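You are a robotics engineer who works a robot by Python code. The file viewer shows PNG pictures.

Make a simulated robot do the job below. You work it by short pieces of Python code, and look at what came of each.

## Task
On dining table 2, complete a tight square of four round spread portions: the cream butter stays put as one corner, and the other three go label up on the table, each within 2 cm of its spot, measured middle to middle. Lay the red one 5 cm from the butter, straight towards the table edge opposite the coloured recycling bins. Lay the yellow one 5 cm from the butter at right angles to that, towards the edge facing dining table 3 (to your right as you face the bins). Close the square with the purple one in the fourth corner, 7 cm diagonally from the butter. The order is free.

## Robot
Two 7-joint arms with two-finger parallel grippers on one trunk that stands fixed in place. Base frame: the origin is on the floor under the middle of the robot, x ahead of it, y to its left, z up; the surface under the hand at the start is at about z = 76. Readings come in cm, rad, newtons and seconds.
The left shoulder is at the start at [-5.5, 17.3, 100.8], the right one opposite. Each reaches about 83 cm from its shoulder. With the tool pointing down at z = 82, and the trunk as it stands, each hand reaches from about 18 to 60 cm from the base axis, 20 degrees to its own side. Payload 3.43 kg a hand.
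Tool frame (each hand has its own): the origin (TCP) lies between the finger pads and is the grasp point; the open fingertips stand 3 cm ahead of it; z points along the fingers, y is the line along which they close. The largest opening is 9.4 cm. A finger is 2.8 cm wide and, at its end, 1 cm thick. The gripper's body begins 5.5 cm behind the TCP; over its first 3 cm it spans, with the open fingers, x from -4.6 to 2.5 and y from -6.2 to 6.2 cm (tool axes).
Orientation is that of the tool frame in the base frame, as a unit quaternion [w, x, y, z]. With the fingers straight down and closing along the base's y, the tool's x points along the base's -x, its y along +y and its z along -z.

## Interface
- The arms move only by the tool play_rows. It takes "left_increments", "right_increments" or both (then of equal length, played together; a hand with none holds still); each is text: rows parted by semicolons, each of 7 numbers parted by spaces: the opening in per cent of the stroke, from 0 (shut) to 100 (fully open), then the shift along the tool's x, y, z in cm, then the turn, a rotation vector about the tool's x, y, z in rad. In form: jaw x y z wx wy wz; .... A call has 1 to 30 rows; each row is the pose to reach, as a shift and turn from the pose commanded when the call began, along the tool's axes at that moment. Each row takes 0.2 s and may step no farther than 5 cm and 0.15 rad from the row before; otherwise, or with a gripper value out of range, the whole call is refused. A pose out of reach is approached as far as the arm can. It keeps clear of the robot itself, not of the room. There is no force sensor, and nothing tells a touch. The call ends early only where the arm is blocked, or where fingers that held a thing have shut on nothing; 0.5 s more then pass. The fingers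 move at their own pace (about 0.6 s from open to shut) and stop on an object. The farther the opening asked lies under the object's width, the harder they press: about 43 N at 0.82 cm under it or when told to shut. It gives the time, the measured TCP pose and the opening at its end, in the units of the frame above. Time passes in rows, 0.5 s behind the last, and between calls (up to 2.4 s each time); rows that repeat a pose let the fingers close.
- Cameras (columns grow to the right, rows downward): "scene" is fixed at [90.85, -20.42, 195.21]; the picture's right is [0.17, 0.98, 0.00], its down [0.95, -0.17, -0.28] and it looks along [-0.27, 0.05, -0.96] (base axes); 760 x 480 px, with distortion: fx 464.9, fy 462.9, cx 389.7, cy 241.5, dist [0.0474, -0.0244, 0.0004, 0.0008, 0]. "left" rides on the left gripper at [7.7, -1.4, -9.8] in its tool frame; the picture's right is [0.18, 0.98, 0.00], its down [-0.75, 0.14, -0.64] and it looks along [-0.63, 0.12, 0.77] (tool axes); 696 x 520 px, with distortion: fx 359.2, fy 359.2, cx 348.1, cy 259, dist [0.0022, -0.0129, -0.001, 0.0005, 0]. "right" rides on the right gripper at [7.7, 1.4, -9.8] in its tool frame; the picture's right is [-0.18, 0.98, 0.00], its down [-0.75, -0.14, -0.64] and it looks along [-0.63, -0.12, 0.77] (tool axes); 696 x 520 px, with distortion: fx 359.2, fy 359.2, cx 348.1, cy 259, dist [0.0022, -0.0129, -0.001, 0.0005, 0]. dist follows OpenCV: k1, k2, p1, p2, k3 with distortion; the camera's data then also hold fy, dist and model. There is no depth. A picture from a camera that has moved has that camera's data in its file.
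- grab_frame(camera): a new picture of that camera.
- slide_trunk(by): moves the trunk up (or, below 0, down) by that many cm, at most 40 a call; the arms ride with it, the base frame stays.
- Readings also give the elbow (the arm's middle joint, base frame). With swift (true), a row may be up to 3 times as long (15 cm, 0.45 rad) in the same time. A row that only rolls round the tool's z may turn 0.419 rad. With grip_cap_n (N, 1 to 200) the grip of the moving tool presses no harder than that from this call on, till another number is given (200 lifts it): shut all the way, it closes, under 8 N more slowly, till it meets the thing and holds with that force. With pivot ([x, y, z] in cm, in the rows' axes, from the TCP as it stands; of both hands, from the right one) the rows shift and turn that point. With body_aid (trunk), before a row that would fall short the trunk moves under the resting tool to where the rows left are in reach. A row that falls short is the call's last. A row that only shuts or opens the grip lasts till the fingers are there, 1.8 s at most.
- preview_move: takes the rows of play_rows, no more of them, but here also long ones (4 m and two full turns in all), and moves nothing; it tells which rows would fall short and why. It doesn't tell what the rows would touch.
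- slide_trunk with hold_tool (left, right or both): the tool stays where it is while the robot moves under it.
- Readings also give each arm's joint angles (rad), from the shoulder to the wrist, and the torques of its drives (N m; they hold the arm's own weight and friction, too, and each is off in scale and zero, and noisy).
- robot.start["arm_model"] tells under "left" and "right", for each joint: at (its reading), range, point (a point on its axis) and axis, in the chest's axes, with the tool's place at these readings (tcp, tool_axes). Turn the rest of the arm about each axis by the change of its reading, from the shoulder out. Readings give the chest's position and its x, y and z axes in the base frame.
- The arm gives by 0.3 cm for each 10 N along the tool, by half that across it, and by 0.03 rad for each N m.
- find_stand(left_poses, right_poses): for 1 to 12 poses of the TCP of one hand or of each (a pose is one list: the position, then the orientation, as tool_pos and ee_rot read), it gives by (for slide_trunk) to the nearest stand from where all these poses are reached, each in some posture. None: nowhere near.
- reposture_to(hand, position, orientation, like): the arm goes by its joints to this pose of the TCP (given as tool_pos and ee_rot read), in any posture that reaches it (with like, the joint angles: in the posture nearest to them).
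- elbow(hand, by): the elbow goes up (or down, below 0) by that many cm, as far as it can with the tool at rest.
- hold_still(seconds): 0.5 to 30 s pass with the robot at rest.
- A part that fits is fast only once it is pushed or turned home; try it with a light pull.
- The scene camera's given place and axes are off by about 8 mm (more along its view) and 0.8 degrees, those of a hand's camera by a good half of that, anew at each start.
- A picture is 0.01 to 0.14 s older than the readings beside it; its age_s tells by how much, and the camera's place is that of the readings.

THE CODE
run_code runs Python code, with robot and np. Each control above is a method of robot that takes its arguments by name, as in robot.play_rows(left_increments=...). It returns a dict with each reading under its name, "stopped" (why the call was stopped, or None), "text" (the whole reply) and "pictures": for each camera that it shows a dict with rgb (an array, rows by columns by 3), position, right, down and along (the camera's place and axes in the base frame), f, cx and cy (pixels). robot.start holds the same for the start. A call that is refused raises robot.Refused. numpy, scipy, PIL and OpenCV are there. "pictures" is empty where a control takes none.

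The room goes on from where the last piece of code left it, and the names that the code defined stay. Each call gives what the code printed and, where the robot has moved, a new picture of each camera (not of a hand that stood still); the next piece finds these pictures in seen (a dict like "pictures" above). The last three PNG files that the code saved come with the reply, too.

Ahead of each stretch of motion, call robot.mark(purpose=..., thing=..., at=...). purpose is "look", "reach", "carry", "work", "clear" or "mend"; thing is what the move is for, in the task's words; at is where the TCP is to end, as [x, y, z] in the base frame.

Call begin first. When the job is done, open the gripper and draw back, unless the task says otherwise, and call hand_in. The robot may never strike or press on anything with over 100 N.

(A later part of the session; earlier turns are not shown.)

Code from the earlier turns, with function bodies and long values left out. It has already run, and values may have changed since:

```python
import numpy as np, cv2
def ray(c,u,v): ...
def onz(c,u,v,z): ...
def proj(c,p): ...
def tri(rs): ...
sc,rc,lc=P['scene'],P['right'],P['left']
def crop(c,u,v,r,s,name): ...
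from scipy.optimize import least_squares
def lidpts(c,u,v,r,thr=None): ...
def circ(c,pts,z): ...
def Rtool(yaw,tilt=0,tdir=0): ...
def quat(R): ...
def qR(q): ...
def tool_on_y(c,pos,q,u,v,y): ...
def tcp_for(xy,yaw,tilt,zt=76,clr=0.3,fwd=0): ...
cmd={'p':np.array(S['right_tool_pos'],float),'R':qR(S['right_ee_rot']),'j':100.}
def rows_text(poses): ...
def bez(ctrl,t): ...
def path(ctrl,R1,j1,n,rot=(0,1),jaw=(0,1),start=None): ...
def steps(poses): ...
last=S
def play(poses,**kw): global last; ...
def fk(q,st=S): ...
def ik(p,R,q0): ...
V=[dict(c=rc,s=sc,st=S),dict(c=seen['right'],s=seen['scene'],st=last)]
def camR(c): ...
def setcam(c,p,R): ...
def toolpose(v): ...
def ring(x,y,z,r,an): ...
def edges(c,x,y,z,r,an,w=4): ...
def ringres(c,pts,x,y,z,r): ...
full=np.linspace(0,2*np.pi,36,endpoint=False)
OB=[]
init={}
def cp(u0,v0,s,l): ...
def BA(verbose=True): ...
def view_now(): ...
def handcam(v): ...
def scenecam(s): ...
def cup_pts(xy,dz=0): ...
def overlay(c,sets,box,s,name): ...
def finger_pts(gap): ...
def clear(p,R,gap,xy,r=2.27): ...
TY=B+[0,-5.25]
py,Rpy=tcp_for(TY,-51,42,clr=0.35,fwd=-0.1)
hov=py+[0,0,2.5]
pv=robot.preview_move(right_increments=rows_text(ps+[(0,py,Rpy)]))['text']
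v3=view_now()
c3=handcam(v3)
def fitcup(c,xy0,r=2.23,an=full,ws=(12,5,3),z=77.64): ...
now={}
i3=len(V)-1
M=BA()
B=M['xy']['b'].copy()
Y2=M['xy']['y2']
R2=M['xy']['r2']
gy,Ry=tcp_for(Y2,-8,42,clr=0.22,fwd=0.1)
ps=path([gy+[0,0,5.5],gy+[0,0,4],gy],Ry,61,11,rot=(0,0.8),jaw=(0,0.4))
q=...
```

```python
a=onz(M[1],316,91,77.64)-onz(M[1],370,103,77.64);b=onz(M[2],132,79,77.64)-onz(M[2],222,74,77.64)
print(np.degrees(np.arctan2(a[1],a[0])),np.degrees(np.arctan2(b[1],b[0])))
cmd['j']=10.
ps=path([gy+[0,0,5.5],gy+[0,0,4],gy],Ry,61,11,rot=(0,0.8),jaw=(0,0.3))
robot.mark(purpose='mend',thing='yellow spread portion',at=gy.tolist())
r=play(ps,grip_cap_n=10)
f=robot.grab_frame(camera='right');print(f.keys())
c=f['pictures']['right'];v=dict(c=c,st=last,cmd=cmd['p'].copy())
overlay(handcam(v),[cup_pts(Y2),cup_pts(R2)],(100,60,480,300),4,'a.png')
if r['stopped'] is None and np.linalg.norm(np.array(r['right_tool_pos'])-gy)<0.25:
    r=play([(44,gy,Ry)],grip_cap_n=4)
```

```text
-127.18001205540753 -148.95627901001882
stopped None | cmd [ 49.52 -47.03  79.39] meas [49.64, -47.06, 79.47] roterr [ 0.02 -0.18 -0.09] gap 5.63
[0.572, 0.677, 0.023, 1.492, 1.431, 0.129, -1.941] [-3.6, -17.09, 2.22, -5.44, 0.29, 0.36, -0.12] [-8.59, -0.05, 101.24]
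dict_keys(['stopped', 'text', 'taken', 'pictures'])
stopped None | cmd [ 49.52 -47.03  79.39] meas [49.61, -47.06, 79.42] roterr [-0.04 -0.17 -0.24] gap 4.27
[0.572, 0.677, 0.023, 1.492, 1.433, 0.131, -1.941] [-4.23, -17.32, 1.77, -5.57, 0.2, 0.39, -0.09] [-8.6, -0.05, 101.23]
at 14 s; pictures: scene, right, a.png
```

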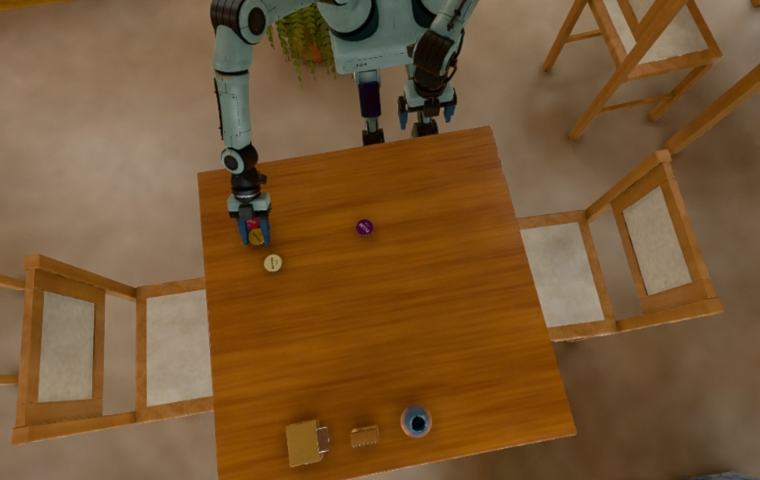

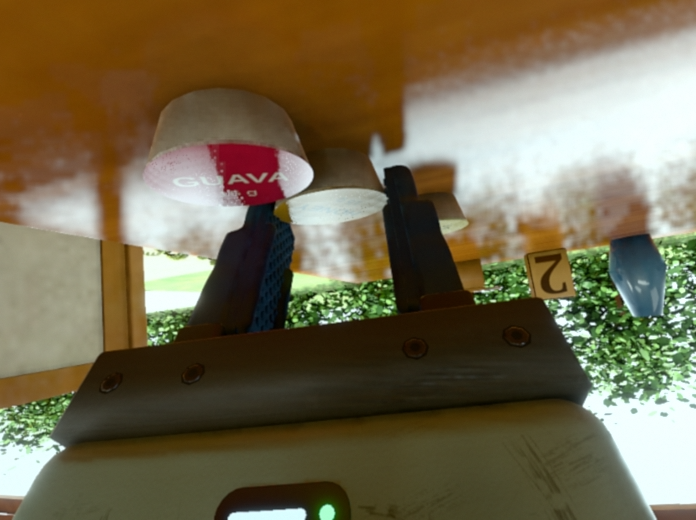

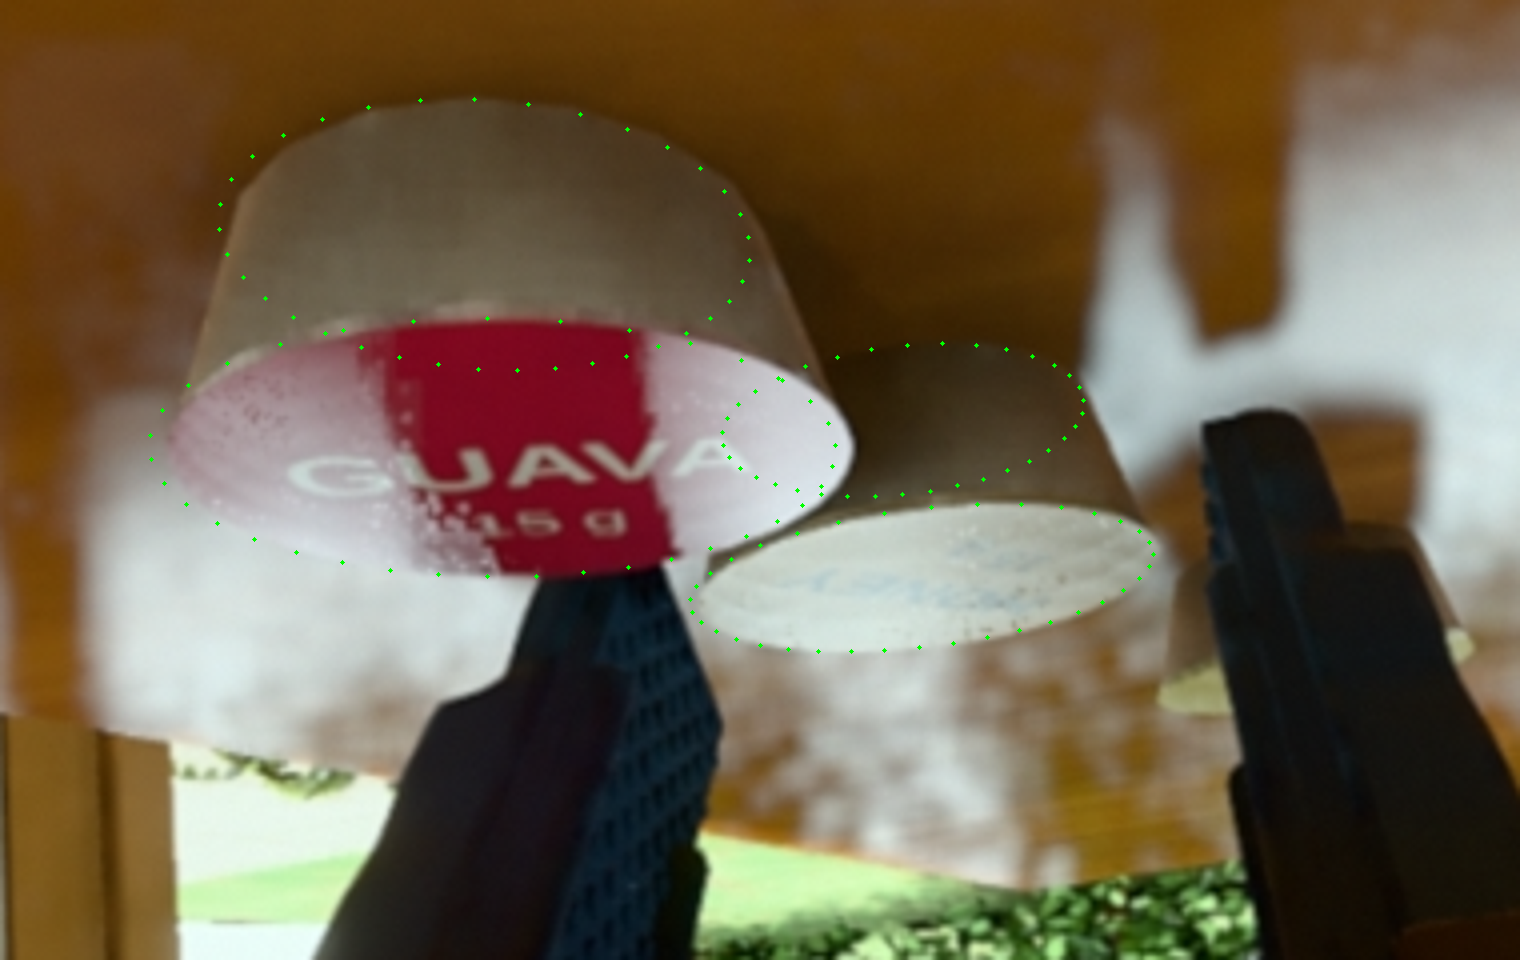

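```python
def carry_path(ctrl,yaw0,yaw1,tilt,clr,fwd,j,n,rot=(0,1)):
    ts=np.linspace(0,1,400); pts=np.array([bez(ctrl,t) for t in ts])
    L=np.r_[0,np.cumsum(np.linalg.norm(np.diff(pts,axis=0),axis=1))];out=[];cups=[]
    for i in range(1,n+1):
        s=0.5-0.5*np.cos(np.pi*i/n)
        p=np.array([np.interp(s*L[-1],L,pts[:,k]) for k in range(3)])
        a=np.clip((s-rot[0])/(rot[1]-rot[0]),0,1)
        g,R=tcp_for(p[:2],yaw0+a*(yaw1-yaw0),tilt,clr=clr+p[2],fwd=fwd);out.append((j,g,R));cups.append(p)
    return out,cups
R2=np.array([45.92,-48.55])
TY=B+[0,-5.2]
ps,cups=carry_path([[*Y2,0],[*(Y2+[0.5,0]),1.8],[*(TY+[-2,-1.2]),1.8],[*(TY+[0,-0.1]),1.0],[*TY,0.03]],-8,-52,42,0.22,0.1,44,13,rot=(0.03,0.95))
print(steps(ps))
ok=True
for (j,p,R),c_ in zip(ps,cups):
    a=(clear(p,R,4.3,R2),clear(p,R,4.3,B),np.linalg.norm(c_[:2]-B)-4.5);print(c_,np.array(a));ok&=min(a)>0.3
pv=robot.preview_move(right_increments=rows_text(ps))['text'];print(pv)
if ok and pv.startswith('every'):
    robot.mark(purpose='carry',thing='yellow spread portion',at=ps[-1][1].tolist())
    r=play(ps)
```

```text
(np.float64(1.1213008847546502), 0.10061470147247505)
[ 50.42 -47.16   0.12] [0.59 2.96 3.89]
[ 50.64 -47.23   0.44] [0.93 2.78 3.73]
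[ 51.11 -47.43   0.79] [1.44 2.41 3.39]
[ 51.81 -47.75   1.08] [2.07 2.04 2.92]
[ 52.69 -48.12   1.28] [2.73 1.6  2.41]
[ 53.68 -48.51   1.39] [3.35 1.07 1.93]
[ 54.72 -48.86   1.4 ] [3.87 0.61 1.53]
[ 55.75 -49.12   1.31] [4.35 0.5  1.25]
[ 56.69 -49.27   1.13] [4.78 0.65 1.07]
[ 57.47 -49.29   0.85] [5.13 0.79 0.94]
[ 57.97 -49.2    0.49] [5.31 0.68 0.81]
[ 58.15 -49.12   0.16] [5.29 0.49 0.72]
[ 58.16 -49.1    0.03] [5.23 0.4  0.7 ]
every row is in reach
stopped None | cmd [ 57.63 -48.42  79.42] meas [57.75, -48.51, 79.51] roterr [0.34 0.05 0.3 ] gap 4.27
[-0.113, 1.358, -1.459, 0.913, 1.051, 0.546, 0.199] [-6.39, -17.69, -6.16, -3.49, 0.04, -0.76, -0.09] [-8.64, -0.03, 101.25]
at 17 s; pictures: scene, right
```

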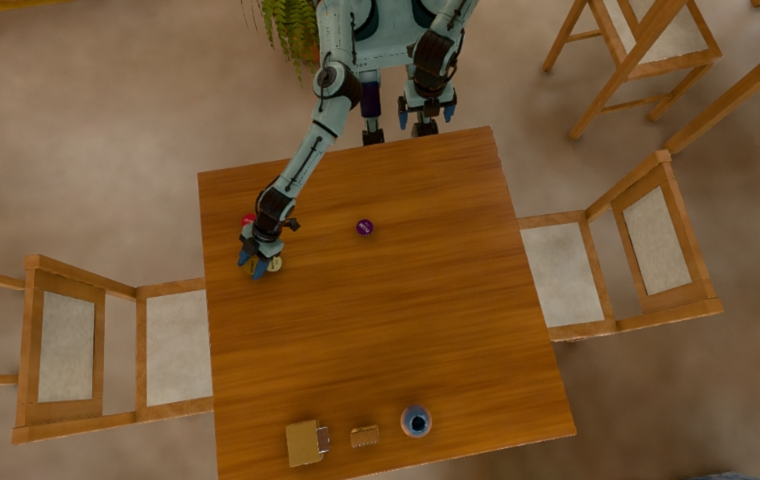

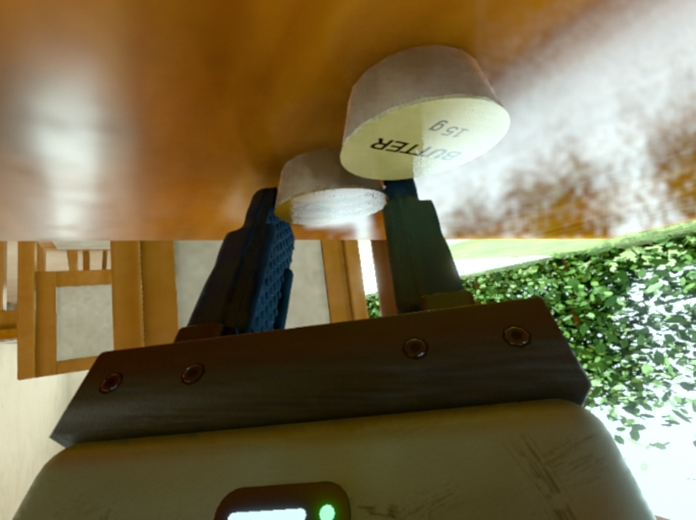

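```python
v4=view_now();c4=handcam(v4)
overlay(c4,[cup_pts(TY),cup_pts(B)],(200,20,560,280),4,'a.png')
overlay(scenecam(v4['s']),[cup_pts(TY)[:36],cup_pts(B)[:36],cup_pts(R2)[:36]],(220,195,310,290),10,'b.png')
print(fitcup(c4,B,2.25,ws=(8,4,3))[:2],fitcup(c4,TY,ws=(5,3))[:2])
TP_=B+[-5.2,-5.2];TR=B+[-5.2,0];PU=M['xy']['p']
for tilt in (28,32):
  for yaw in (-5,-10,-20,-28):
    g,R=tcp_for(TP_,yaw,tilt,clr=0.22,fwd=-0.5)
    print('P',tilt,yaw,round(clear(g,R,5.5,TY),2),round(clear(g,R,5.5,B),2),round(clear(g,R,5.5,R2),2),robot.find_stand(right_poses=[[*(g+[1,-.5,0]),*quat(R)]])['by'])
for tilt in (20,22,25):
  for fwd in (-0.8,-1.1,-1.4,-1.6):
    g,R=tcp_for(TR,-45,tilt,clr=0.22,fwd=fwd)
    print('R',tilt,fwd,round(clear(g,R,5.3,TP_),2),round(clear(g,R,5.3,B),2),'pad below rim',round(1.64-0.3+fwd*np.tan(np.radians(tilt)),2),robot.find_stand(right_poses=[[*(g+[.5,-.2,0]),*quat(R)]])['by'])
```

```text
(array([ 58.27, -43.99]), np.float64(0.34021304819985987)) (array([ 58.3, -49.3]), np.float64(0.4060156668369261))
P 28 -5 1.69 1.08 3.63 0.0
P 28 -10 1.4 0.94 3.36 0.0
P 28 -20 0.82 0.86 2.86 0.0
P 28 -28 0.38 1.02 2.5 0.0
P 32 -5 1.77 1.16 3.41 0.0
P 32 -10 1.48 1.01 3.14 0.0
P 32 -20 0.91 0.9 2.63 0.0
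P 32 -28 0.48 1.03 2.28 0.0
R 20 -0.8 -0.41 -0.41 pad below rim 1.05 0.0
R 20 -1.1 -0.11 -0.11 pad below rim 0.94 0.0
R 20 -1.4 0.19 0.19 pad below rim 0.83 0.0
R 20 -1.6 0.39 0.39 pad below rim 0.76 0.0
R 22 -0.8 -0.37 -0.37 pad below rim 1.02 0.0
R 22 -1.1 -0.07 -0.07 pad below rim 0.9 0.0
R 22 -1.4 0.23 0.23 pad below rim 0.77 0.0
R 22 -1.6 0.43 0.43 pad below rim 0.69 0.0
R 25 -0.8 -0.26 -0.26 pad below rim 0.97 0.0
R 25 -1.1 -0.01 -0.01 pad below rim 0.83 0.0
R 25 -1.4 0.29 0.29 pad below rim 0.69 0.0
R 25 -1.6 0.49 0.49 pad below rim 0.59 0.0
at 17 s; pictures: scene, a.png, b.png
```

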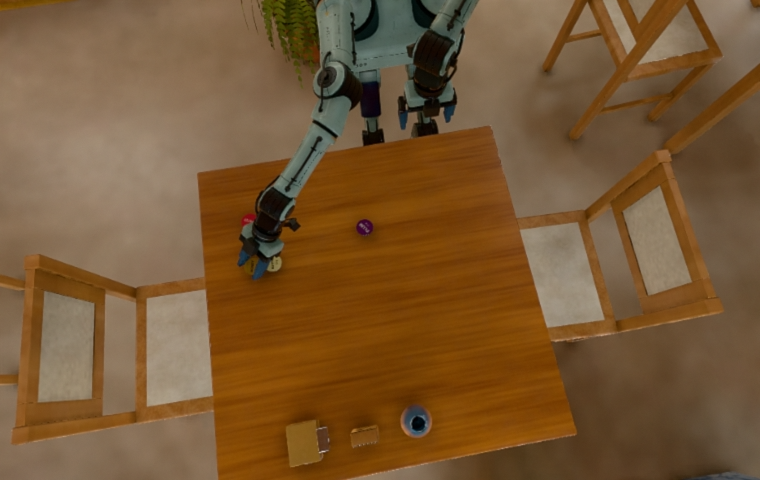

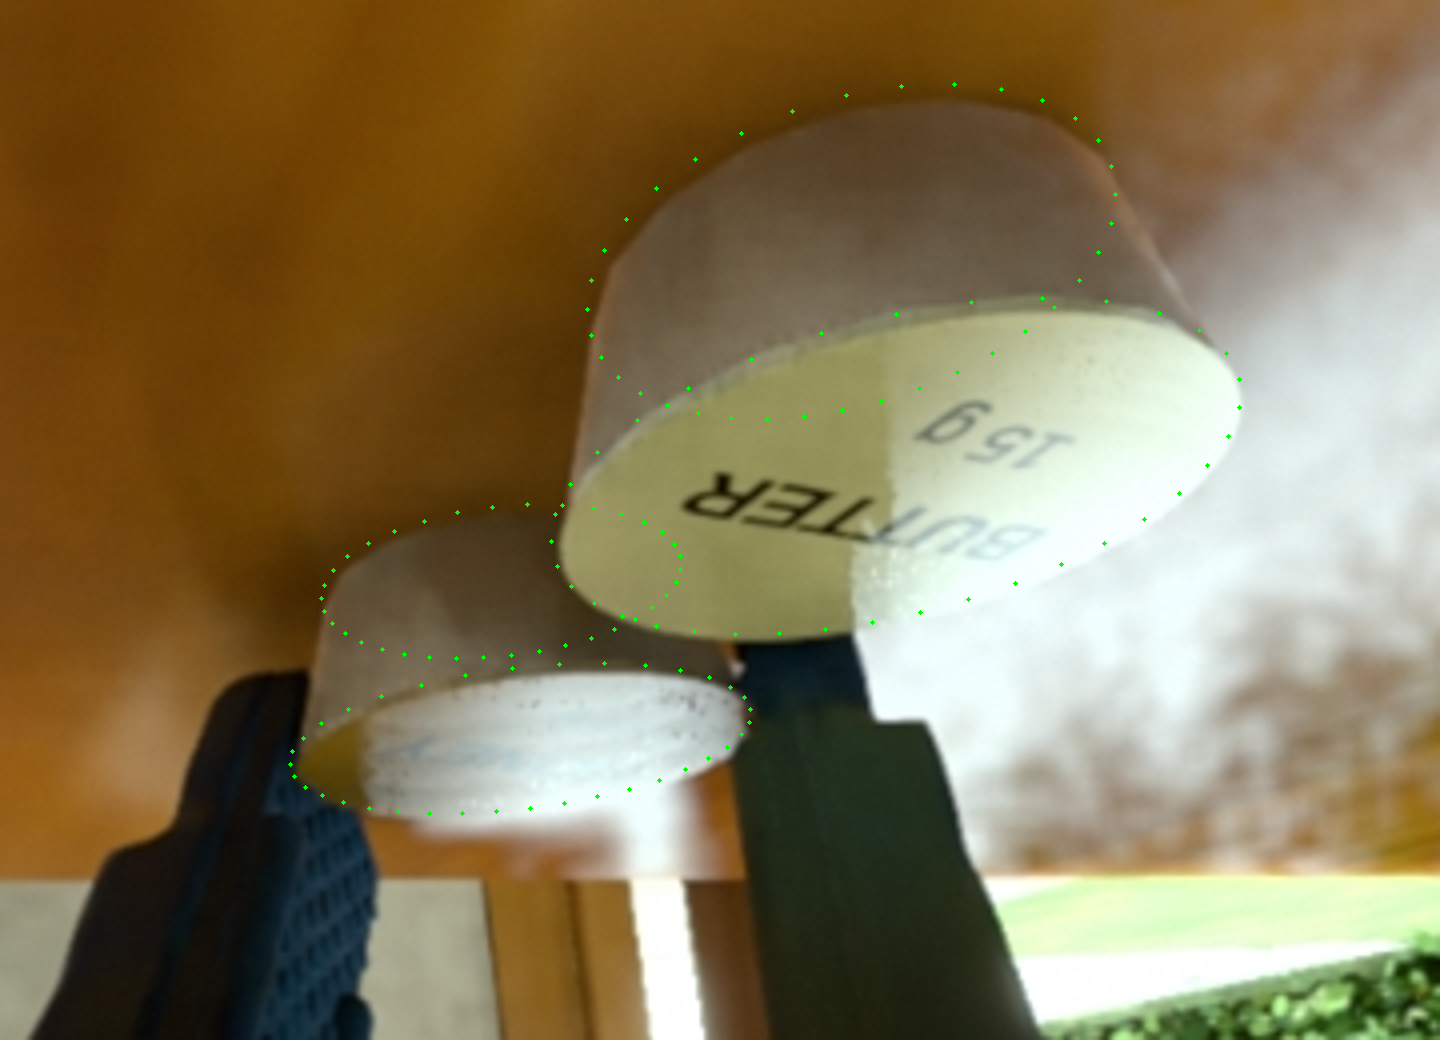

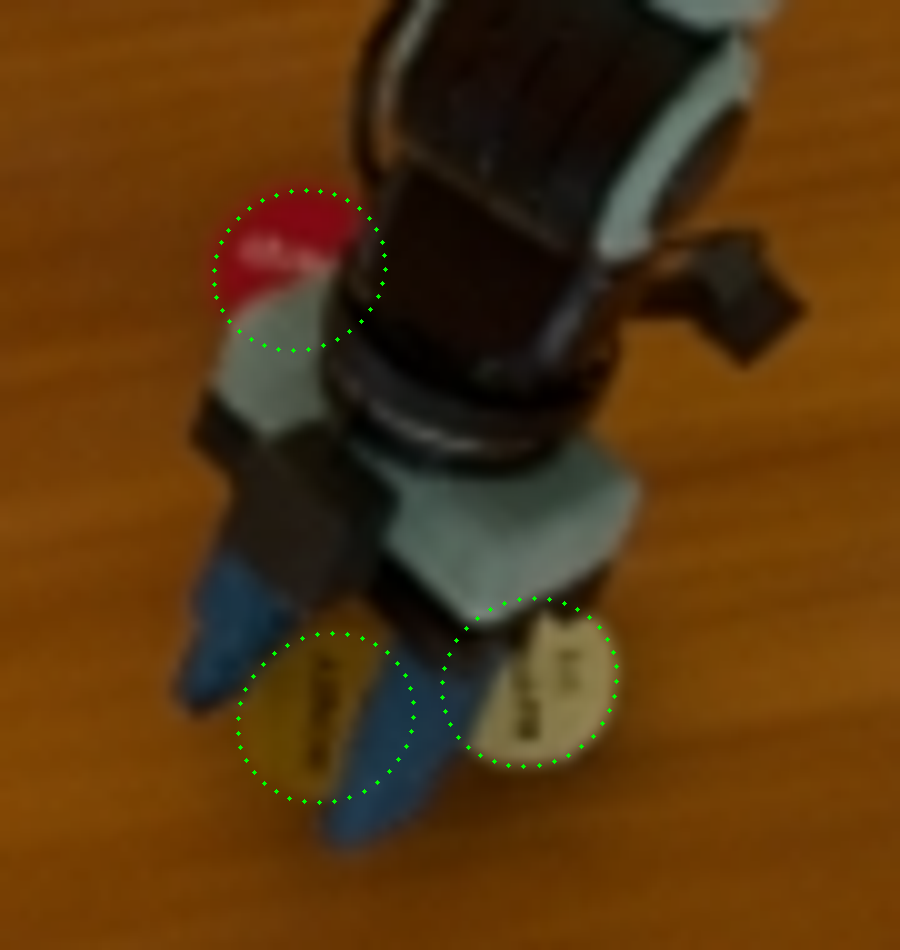

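```python
p0=cmd['p'].copy();R0=cmd['R'].copy()
for yaw,tilt in ((0,30),(-8,30),(-15,30),(10,35),(5,42)):
    gp,Rp=tcp_for(PU,yaw,tilt,clr=0.22,fwd=-0.45)
    f=np.array([np.cos(np.radians(yaw)),np.sin(np.radians(yaw)),0])
    pre=gp+[0,0,4]-0.5*f
    ps=path([p0+[0,0,9],pre+[1,-6,5],pre],Rp,66,14,rot=(0.08,1),jaw=(0.3,0.8),start=(57,p0,R0))
    q=np.array(last['right_joint angles']);E=[]
    for j,p,R in ps: q,e=ik(p,R,q);E.append(fk(q)[2][3])
    print(yaw,tilt,steps(ps),q,E[-1],np.max(np.array(E)[:,1]),robot.preview_move(right_increments=rows_text(ps+[(66,gp,Rp)]))['text'])
print(last['right_elbow'])
```

```text
0 30 (np.float64(3.758215253624783), 0.1124434990986739) [-0.62  0.82 -0.9   1.68  1.01  0.29 -0.89] [ 19.57 -12.89 121.02] -12.533331569230667 every row is in reach
-8 30 (np.float64(3.7754185369454185), 0.09609794486523864) [-0.71  0.9  -1.01  1.67  1.03  0.31 -0.7 ] [ 19.45  -9.79 120.22] -9.669005870235054 every row is in reach
-15 30 (np.float64(3.789802721883868), 0.0819643315509596) [-0.78  0.99 -1.12  1.66  1.04  0.35 -0.51] [ 19.31  -6.87 119.  ] -6.865235307142345 every row is in reach
10 35 (np.float64(3.736727680811335), 0.13161346811067787) [-0.27  0.63 -0.43  1.75  0.97  0.09 -1.24] [ 18.89 -21.46 121.91] -15.669833531021148 every row is in reach
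5 42 (np.float64(3.754820283090485), 0.12031098275683759) [-0.04  0.58 -0.1   1.86  0.49 -0.21 -0.8 ] [ 18.31 -25.51 121.39] -15.601952811638565 every row is in reach
[26.93, -19.42, 102.36]
at 17 s; pictures: scene
```

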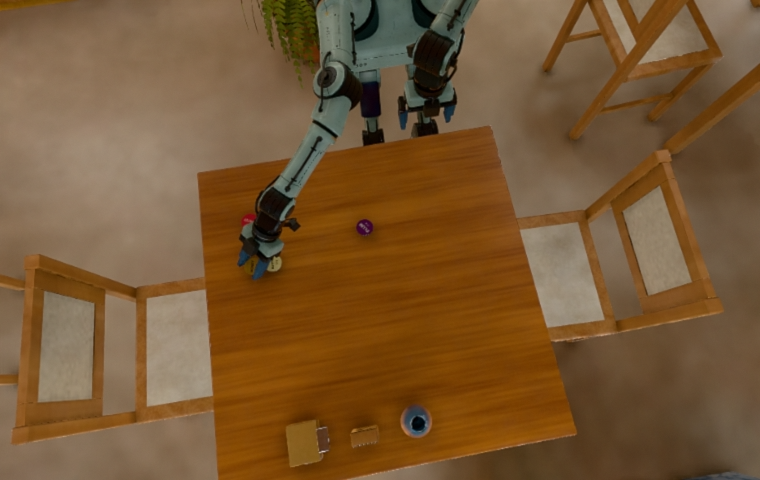

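```python
robot.mark(purpose='clear',thing='yellow spread portion',at=p0.tolist())
r=play([(57,p0,R0)])
assert r['stopped'] is None and r['right_finger_gap']>5.0
gp,Rp=tcp_for(PU,5,30,clr=0.22,fwd=-0.3)
ps=path([p0+[0,0,8],p0+[0,0,8],gp+[0,0,8],gp+[0,0,8],gp],Rp,68,16,rot=(0.1,0.87),jaw=(0.3,0.7))
print(steps(ps),[round(float(min(clear(p,R,j*.094,X,2.25) for X in (TY,B,PU))),2) for j,p,R in ps])
robot.mark(purpose='reach',thing='purple spread portion',at=gp.tolist())
r=play(ps)
if r['stopped'] is None and np.linalg.norm(np.array(r['right_tool_pos'])-gp)<0.3:
    r=play([(44,gp,Rp)],grip_cap_n=4)
```

```text
stopped None | cmd [ 57.63 -48.42  79.42] meas [57.75, -48.51, 79.49] roterr [0.34 0.05 0.3 ] gap 5.36
[-0.113, 1.358, -1.459, 0.911, 1.051, 0.546, 0.197] [-6.39, -17.65, -6.57, -3.28, -0.01, -0.72, -0.07] [-8.64, -0.03, 101.25]
(np.float64(3.7810295983695528), 0.12856107000902253) [0.43, 0.43, 1.89, 3.85, 5.01, 5.78, 6.55, 8.07, 8.13, 5.81, 4.99, 3.8, 1.96, 0.94, 0.95, 0.95]
stopped None | cmd [ 52.12 -19.19  79.52] meas [52.22, -19.08, 79.63] roterr [-0.08 -0.16  0.2 ] gap 6.35
[-0.473, 0.855, -0.756, 1.628, 1.145, 0.262, -1.143] [-5.93, -14.78, -1.72, -5.14, 0.31, -0.23, -0.11] [-8.64, -0.03, 101.23]
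stopped None | cmd [ 52.12 -19.19  79.52] meas [52.42, -19.12, 79.65] roterr [-0.06  0.06  0.09] gap 4.29
[-0.473, 0.857, -0.757, 1.625, 1.143, 0.265, -1.138] [-6.09, -14.51, -1.77, -5.38, 0.25, -0.25, -0.11] [-8.65, -0.03, 101.23]
at 24 s; pictures: scene, right
```

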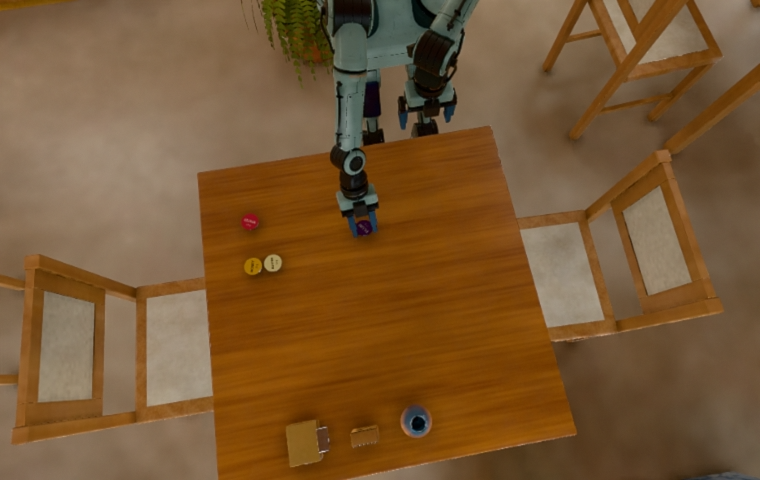

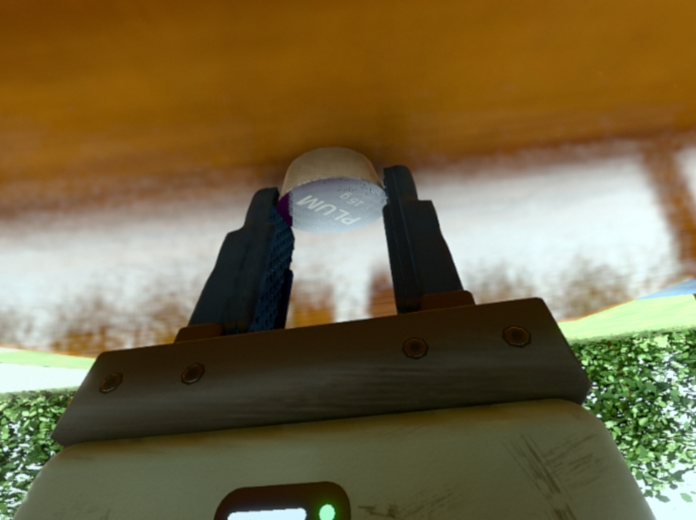

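```python
v5=view_now();c5=handcam(v5);s5=scenecam(v5['s'])
for k,x in dict(b=B,y=TY,r=R2).items(): print(k,fitcup(s5,x,ws=(3,2))[:2])
print('p',fitcup(c5,PU,ws=(5,3))[:2],PU,toolpose(v5)[0])
overlay(c5,[cup_pts(PU)],(220,120,460,280),4,'a.png')
R2=fitcup(s5,R2,ws=(3,2))[0];Yn=fitcup(s5,TY,ws=(3,2))[0]
TP_=B+[-5.1,-5.15]
ps,cups=carry_path([[*PU,0],[*PU,4],[51,-34,1.5],[*(TP_+[-1,0]),2.5],[*TP_,2.5],[*TP_,0.03]],5,-18,30,0.22,-0.3,44,15,rot=(0.03,0.95))
print(steps(ps));ok=True
for (j,p,R),c_ in zip(ps,cups):
    a=(clear(p,R,4.3,R2),clear(p,R,4.3,B),clear(p,R,4.3,Yn),np.linalg.norm(c_[:2]-B)-4.5,np.linalg.norm(c_[:2]-Yn)-4.5);print(c_,np.array(a));ok&=min(a)>0.4
pv=robot.preview_move(right_increments=rows_text(ps))['text'];print(pv)
if ok and pv.startswith('every'):
    robot.mark(purpose='carry',thing='purple spread portion',at=ps[-1][1].tolist())
    r=play(ps)
```

```text
b (array([ 58.12, -43.89]), np.float64(0.0966574679415873))
y (array([ 58.07, -48.95]), np.float64(0.0927414011746367))
r (array([ 45.86, -48.53]), np.float64(0.12892245726282672))
p (array([ 52.85, -19.08]), np.float64(0.5066745142606485)) [ 52.71 -19.14] [ 52.26 -19.17  79.59]
(np.float64(3.317856224060457), 0.04560914615176251)
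[ 52.7  -19.18   0.34] [23.38 19.01 23.95 20.81 25.75]
[ 52.64 -19.83   1.12] [22.87 18.5  23.41 20.2  25.13]
[ 52.5  -21.38   1.71] [21.45 17.13 21.98 18.72 23.63]
[ 52.35 -23.58   2.06] [19.37 15.16 19.93 16.63 21.51]
[ 52.2  -26.28   2.24] [16.79 12.8  17.42 14.1  18.92]
[ 52.08 -29.33   2.32] [13.89 10.04 14.65 11.29 16.02]
[ 52.01 -32.6    2.33] [10.86  7.18 11.65  8.36 12.94]
[ 52.   -35.94   2.3 ] [7.9  4.71 8.6  5.56 9.86]
[ 52.05 -39.21   2.26] [5.31 3.34 5.89 3.2  6.95]
[ 52.17 -42.27   2.19] [3.57 3.11 3.91 1.71 4.42]
[ 52.35 -44.96   2.08] [3.   2.24 2.99 1.4  2.47]
[ 52.6  -47.18   1.86] [3.22 1.79 2.64 1.96 1.26]
[ 52.9  -48.71   1.31] [3.46 1.64 1.46 2.63 0.68]
[ 53.05 -49.05   0.38] [3.23 1.3  0.54 2.75 0.52]
[ 53.06 -49.05   0.03] [3.06 1.25 0.41 2.75 0.51]
every row is in reach
stopped None | cmd [ 52.5  -48.87  79.55] meas [52.48, -48.91, 79.68] roterr [ 0.11 -0.17  0.17] gap 4.29
[0.051, 0.97, -0.927, 1.131, 1.096, 0.602, -0.894] [-4.47, -16.13, -3.42, -4.67, 0.32, -0.13, -0.06] [-8.64, -0.01, 101.27]
at 27 s; pictures: scene, right, a.png
```

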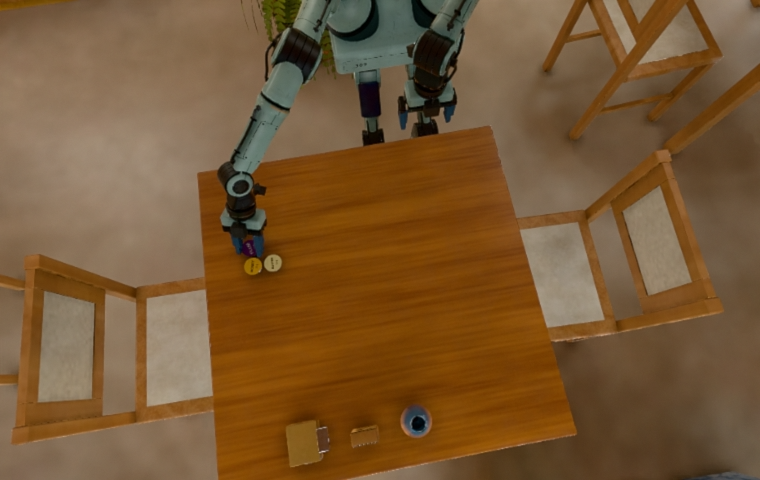

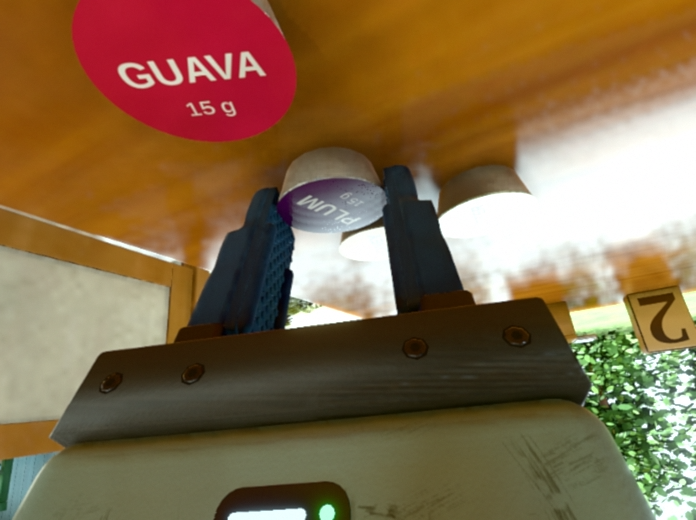

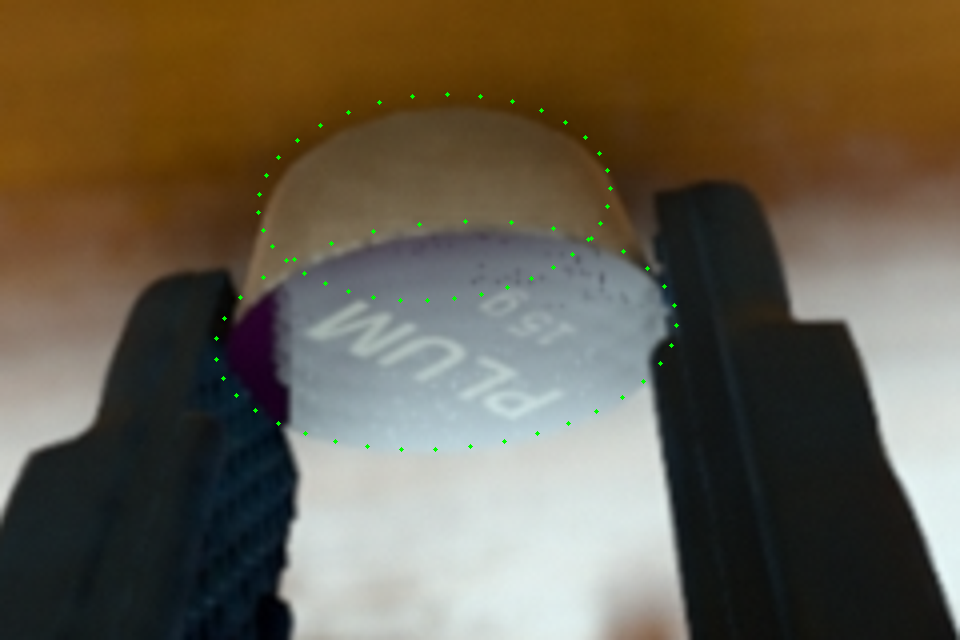

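```python
v6=view_now();c6=handcam(v6);s6=scenecam(v6['s'])
Pn=fitcup(c6,TP_,ws=(5,3))[0];print('p',Pn,'r',fitcup(c6,R2,ws=(14,6,3))[:2],R2)
for tilt in (36,40,42,45):
  for fwd in (-0.3,-0.45,-0.6,-0.8,-1.0):
    TR=B+[-5.2,0.1]
    g,R=tcp_for(TR,-45,tilt,clr=0.2,fwd=fwd)
    print('R',tilt,fwd,round(clear(g,R,5.3,Pn,2.23),2),round(clear(g,R,5.3,B,2.25),2),'pad below rim',round(1.64-0.3+fwd*np.tan(np.radians(tilt)),2))
p0=cmd['p'].copy();R0=cmd['R'].copy()
for yaw in (-35,-40,-45):
    gr,Rr=tcp_for(R2,yaw,43,clr=0.2,fwd=-0.5)
    ps=path([p0+[0,0,4.5],p0+[0,0,4.5],gr+[0,0,4.5],gr+[0,0,4.5],gr],Rr,64,11,rot=(0.15,0.85),jaw=(0.3,0.7),start=(57,p0,R0))
    q=np.array(last['right_joint angles']);Q=[]
    for j,p,R in ps: q,e=ik(p,R,q);Q.append(q)
    print(yaw,steps(ps),q,np.array(Q)[:,5].min(),[round(float(min(clear(p,R,j*.094,X,2.25) for X in (Yn,B,Pn,R2))),2) for j,p,R in ps])
```

```text
p [ 53.21 -49.09] r (array([ 45.95, -48.57]), np.float64(0.29473466877600074)) [ 45.86 -48.53]
R 36 -0.3 0.06 -0.05 pad below rim 1.12
R 36 -0.45 0.08 0.02 pad below rim 1.01
R 36 -0.6 0.19 0.07 pad below rim 0.9
R 36 -0.8 0.3 0.19 pad below rim 0.76
R 36 -1.0 0.47 0.31 pad below rim 0.61
R 40 -0.3 0.18 0.08 pad below rim 1.09
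R 40 -0.45 0.26 0.15 pad below rim 0.96
R 40 -0.6 0.37 0.24 pad below rim 0.84
R 40 -0.8 0.49 0.38 pad below rim 0.67
R 40 -1.0 0.65 0.5 pad below rim 0.5
R 42 -0.3 0.26 0.15 pad below rim 1.07
R 42 -0.45 0.35 0.23 pad below rim 0.93
R 42 -0.6 0.46 0.33 pad below rim 0.8
R 42 -0.8 0.59 0.47 pad below rim 0.62
R 42 -1.0 0.74 0.6 pad below rim 0.44
R 45 -0.3 0.38 0.26 pad below rim 1.04
R 45 -0.45 0.49 0.35 pad below rim 0.89
R 45 -0.6 0.59 0.46 pad below rim 0.74
R 45 -0.8 0.73 0.6 pad below rim 0.54
R 45 -1.0 0.89 0.74 pad below rim 0.34
-35 (np.float64(1.9800174597569242), 0.07583544837454902) [ 0.51  0.59  0.01  1.76  0.68 -0.34 -0.78] -0.34184255464653057 [0.42, 0.42, 1.09, 2.32, 3.02, 2.78, 2.24, 1.18, 0.76, 0.76, 0.76]
-40 (np.float64(1.9722506991998527), 0.09052993943589749) [ 0.34  0.61 -0.17  1.75  0.76 -0.34 -0.69] -0.3398921835706051 [0.42, 0.42, 1.08, 2.3, 2.98, 2.77, 2.23, 1.16, 0.76, 0.76, 0.76]
-45 (np.float64(1.96346669988561), 0.10614673506860381) [ 0.17  0.64 -0.36  1.73  0.86 -0.32 -0.63] -0.3192841981945994 [0.42, 0.42, 1.07, 2.29, 2.94, 2.76, 2.22, 1.15, 0.75, 0.76, 0.76]
at 27 s; pictures: none, as the robot has not moved
```

```python
R2=np.array([45.91,-48.55])
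robot.mark(purpose='clear',thing='purple spread portion',at=p0.tolist())
r=play([(57,p0,R0)])
assert r['stopped'] is None and r['right_finger_gap']>5.0
gr,Rr=tcp_for(R2,-44,43,clr=0.2,fwd=-0.55)
ps=path([p0+[0,0,4.5],p0+[0,0,4.5],gr+[0,0,4.5],gr+[0,0,4.5],gr],Rr,66,12,rot=(0.15,0.82),jaw=(0.3,0.6))
pv=robot.preview_move(right_increments=rows_text(ps))['text'];print(pv,steps(ps));assert pv.startswith('every')
robot.mark(purpose='reach',thing='red spread portion',at=gr.tolist())
r=play(ps)
if r['stopped'] is None and np.linalg.norm(np.array(r['right_tool_pos'])-gr)<0.3:
    r=play([(44,gr,Rr)],grip_cap_n=4)
```

```text
stopped None | cmd [ 52.5  -48.87  79.55] meas [52.54, -48.98, 79.6] roterr [ 0.11 -0.17  0.17] gap 5.35
[0.038, 0.984, -0.963, 1.131, 1.138, 0.618, -0.909] [-5.66, -16.7, -4.57, -5.95, 0.4, -0.15, -0.1] [-8.54, 0.02, 101.15]
every row is in reach (np.float64(1.7852721110598175), 0.09782444731748172)
stopped None | cmd [ 44.78 -47.46  79.35] meas [44.84, -47.5, 79.4] roterr [ 0.1  -0.05  0.12] gap 6.25
[0.251, 0.627, -0.262, 1.728, 0.885, -0.344, -0.71] [-3.69, -15.32, 0.4, -5.19, -0.16, -0.57, 0.0] [-8.49, -0.03, 101.34]
stopped None | cmd [ 44.78 -47.46  79.35] meas [44.84, -47.51, 79.41] roterr [ 0.1  -0.05  0.12] gap 4.31
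[0.253, 0.627, -0.262, 1.728, 0.883, -0.344, -0.709] [-4.3, -15.37, 0.26, -4.97, -0.11, -0.51, -0.07] [-8.49, -0.03, 101.34]
at 32 s; pictures: scene, right
```

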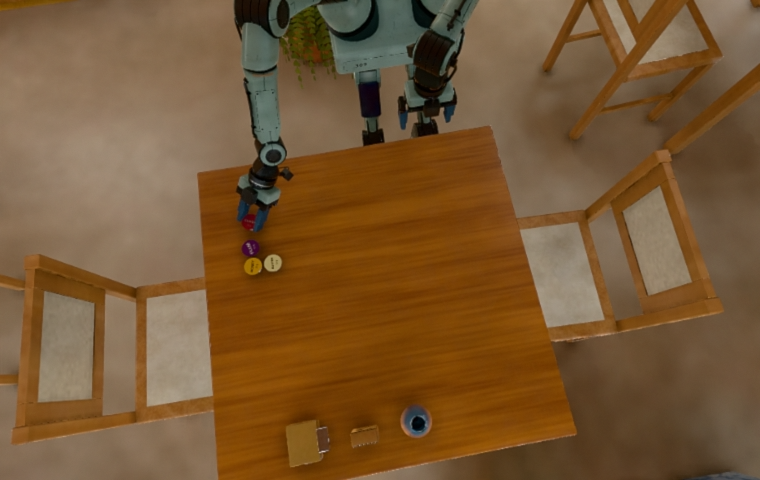

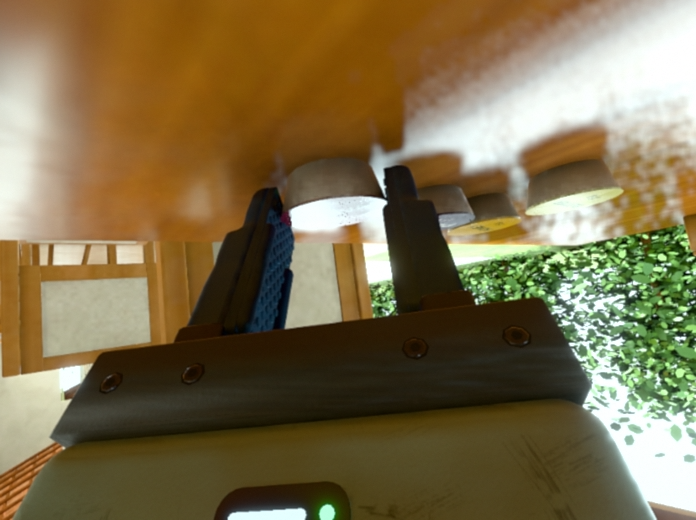

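```python
v7=view_now();c7=handcam(v7);s7=scenecam(v7['s'])
cur={k:fitcup(s7,x,ws=(2,1.2))[0] for k,x in dict(b=B,y=Yn,p=Pn).items()};print(cur,fitcup(c7,R2,ws=(4,3))[:2])
TR=B+[-5.2,0.1]
ps,cups=carry_path([[*R2,0],[*R2,3.2],[*(R2+[1,4]),2.2],[*(TR+[-1.5,1.0]),2.2],[*(TR+[-0.2,0.2]),1.8],[*TR,0.03]],-44,-44,43,0.2,-0.55,44,10)
print(steps(ps));ok=True
for (j,p,R),c_ in zip(ps,cups):
    a=(clear(p,R,4.3,cur['p']),clear(p,R,4.3,B),np.linalg.norm(c_[:2]-B)-4.5,np.linalg.norm(c_[:2]-cur['p'])-4.5);print(c_,np.array(a));ok&=min(a)>0.28
pv=robot.preview_move(right_increments=rows_text(ps))['text'];print(pv)
if ok and pv.startswith('every'):
    robot.mark(purpose='carry',thing='red spread portion',at=ps[-1][1].tolist())
    r=play(ps)
```

```text
{'b': array([ 58.11, -43.89]), 'y': array([ 58.06, -48.96]), 'p': array([ 53.11, -49.11])} (array([ 45.94, -48.59]), np.float64(0.30437601507693207))
(np.float64(1.752410940751669), 0.0)
[ 45.91 -48.54   0.28] [2.19 7.38 8.59 2.72]
[ 45.99 -48.32   1.05] [2.57 7.35 8.45 2.66]
[ 46.4  -47.48   1.85] [3.19 6.94 7.79 2.4 ]
[ 47.31 -46.24   2.2 ] [3.58 6.02 6.6  1.97]
[ 48.59 -45.04   2.22] [3.8  4.85 5.14 1.58]
[ 50.07 -44.13   2.04] [3.14 3.65 3.59 1.33]
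[ 51.53 -43.64   1.67] [2.35 2.51 2.14 1.19]
[ 52.57 -43.62   1.01] [1.38 1.41 1.09 1.01]
[ 52.92 -43.76   0.3 ] [0.65 0.65 0.75 0.85]
[ 52.96 -43.8    0.03] [0.42 0.41 0.7  0.81]
every row is in reach
stopped None | cmd [ 51.83 -42.71  79.38] meas [51.79, -42.65, 79.39] roterr [ 0.08  0.07 -0.03] gap 4.26
[0.031, 0.782, -0.41, 1.499, 1.447, -0.304, -1.107] [-4.83, -16.14, -0.33, -6.14, -0.23, -0.18, -0.03] [-8.49, -0.03, 101.34]
at 35 s; pictures: scene, right
```

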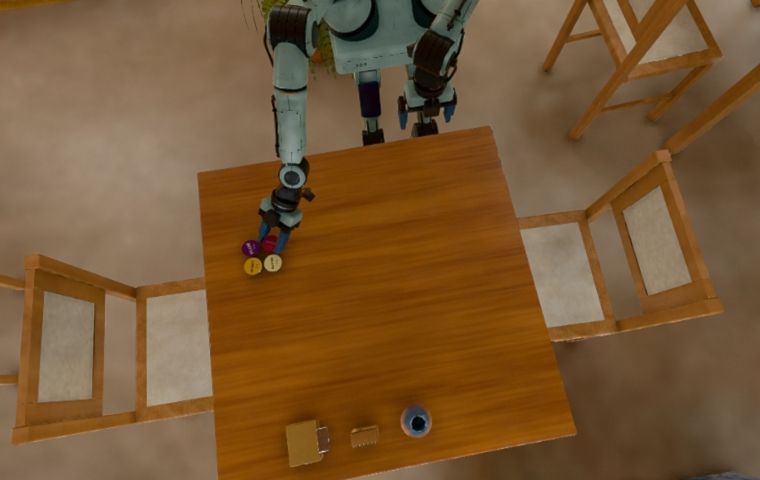

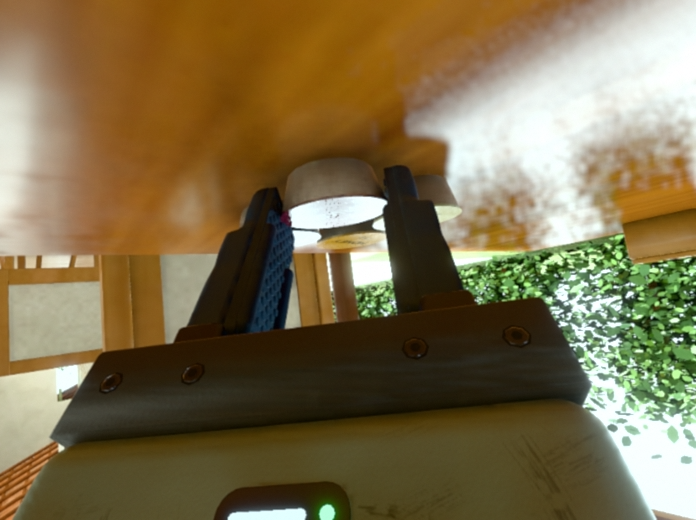

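```python
p0=cmd['p'].copy();R0=cmd['R'].copy();end=np.array([42.,-37,94])
robot.mark(purpose='clear',thing='red spread portion',at=end.tolist())
r=play([(57,p0,R0)])
assert r['stopped'] is None and r['right_finger_gap']>5.0
ps=path([p0+[-2,2,6],end],R0,100,9,jaw=(0.25,0.9))
pv=robot.preview_move(right_increments=rows_text(ps))['text'];print(pv,steps(ps));assert pv.startswith('every')
r=play(ps)
```

```text
stopped None | cmd [ 51.83 -42.71  79.38] meas [51.79, -42.66, 79.39] roterr [ 0.1  -0.05  0.12] gap 5.39
[0.031, 0.782, -0.41, 1.499, 1.447, -0.304, -1.107] [-5.44, -16.31, -0.65, -5.64, -0.1, -0.27, -0.07] [-8.49, -0.03, 101.34]
every row is in reach (np.float64(3.2341569873402545), 1.4967784856288963e-16)
stopped None | cmd [ 42. -37.  94.] meas [42.16, -37.18, 94.12] roterr [0.14 0.33 0.07] gap 9.31
[-0.208, 0.232, -0.394, 1.986, 1.567, -0.539, -1.309] [-4.15, -10.21, 1.76, -5.36, -0.23, -0.18, -0.12] [-8.5, -0.03, 101.34]
at 37 s; pictures: scene, right
```

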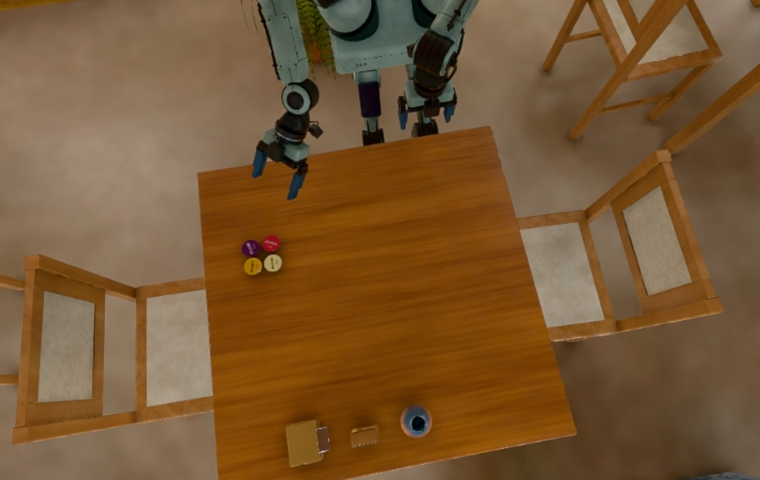

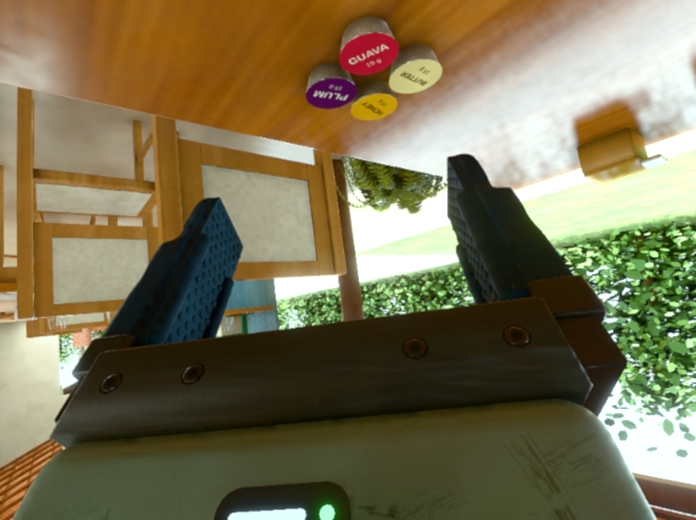

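```python
v8=view_now();c8=handcam(v8);s8=scenecam(v8['s'])
want=dict(b=(0,0),r=(-5,0),y=(0,-5),p=(-5,-5))
for name,c in (('scene',s8),('hand',c8)):
    F={k:fitcup(c,B+w,ws=(2,1.2) if name=='scene' else (4,2))[0] for k,w in want.items()}
    print(name,'butter',F['b'],{k:(F[k]-F['b'],round(float(np.linalg.norm(F[k]-F['b']-want[k])),2)) for k in 'ryp'})
print('butter at start',fitcup(scenecam(sc),B,ws=(2,1.2))[0])
crop(s8,262,255,40,10,'a.png');crop(c8,130,290,130,4,'b.png')
```

```text
scene butter [ 58.11 -43.89] {'r': (array([-5.34,  0.1 ]), 0.35), 'y': (array([-0.05, -5.06]), 0.08), 'p': (array([-5.  , -5.22]), 0.22)}
hand butter [ 58.16 -43.92] {'r': (array([-5.3 ,  0.01]), 0.3), 'y': (array([-0.09, -5.1 ]), 0.13), 'p': (array([-4.94, -5.31]), 0.31)}
butter at start [ 58.12 -43.89]
at 37 s; pictures: a.png, b.png
```

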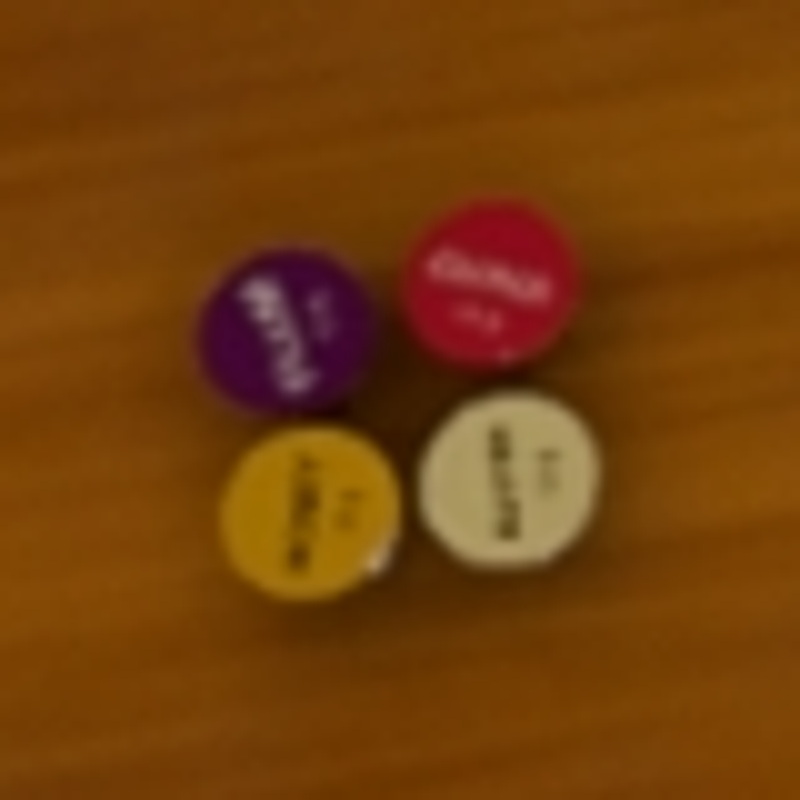

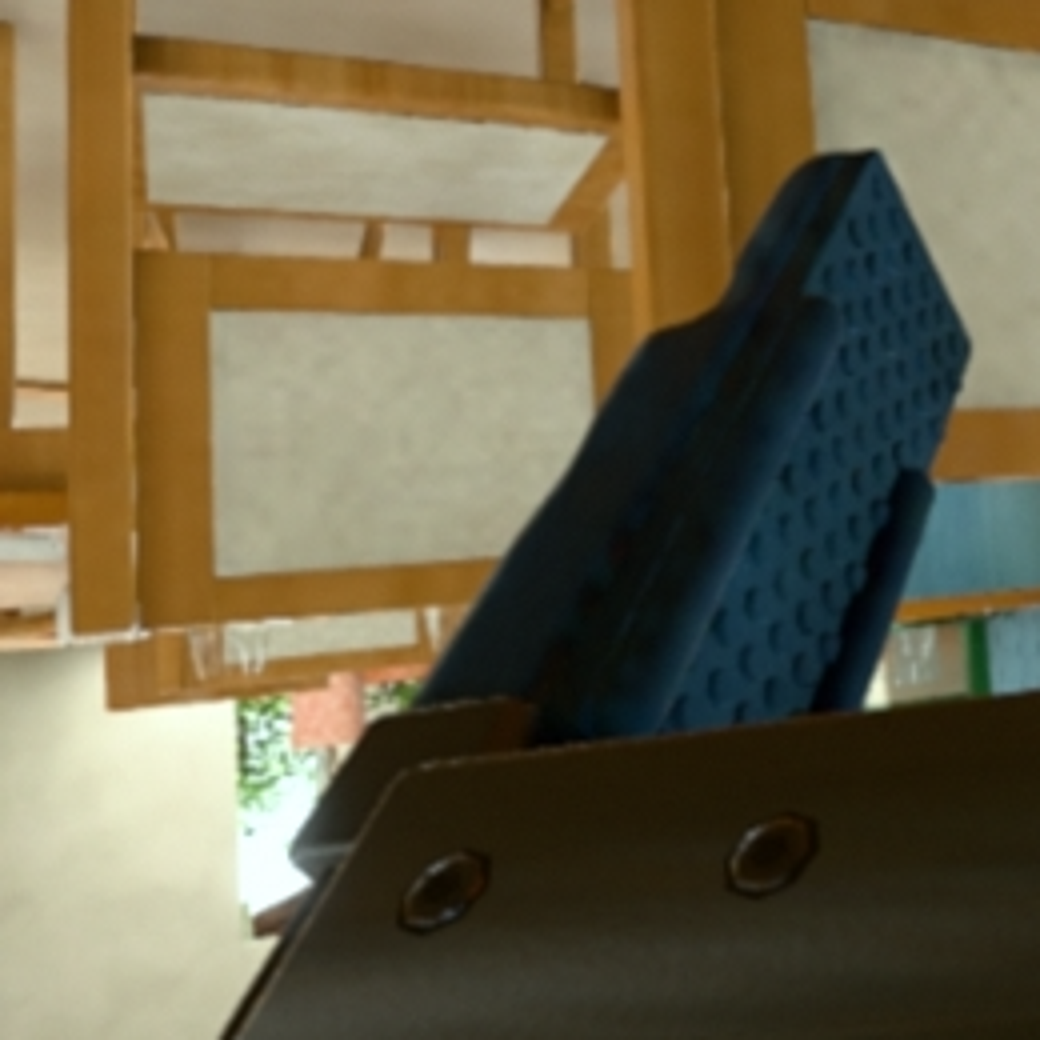

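Request:
hand_in()

```text
Handed in.
```

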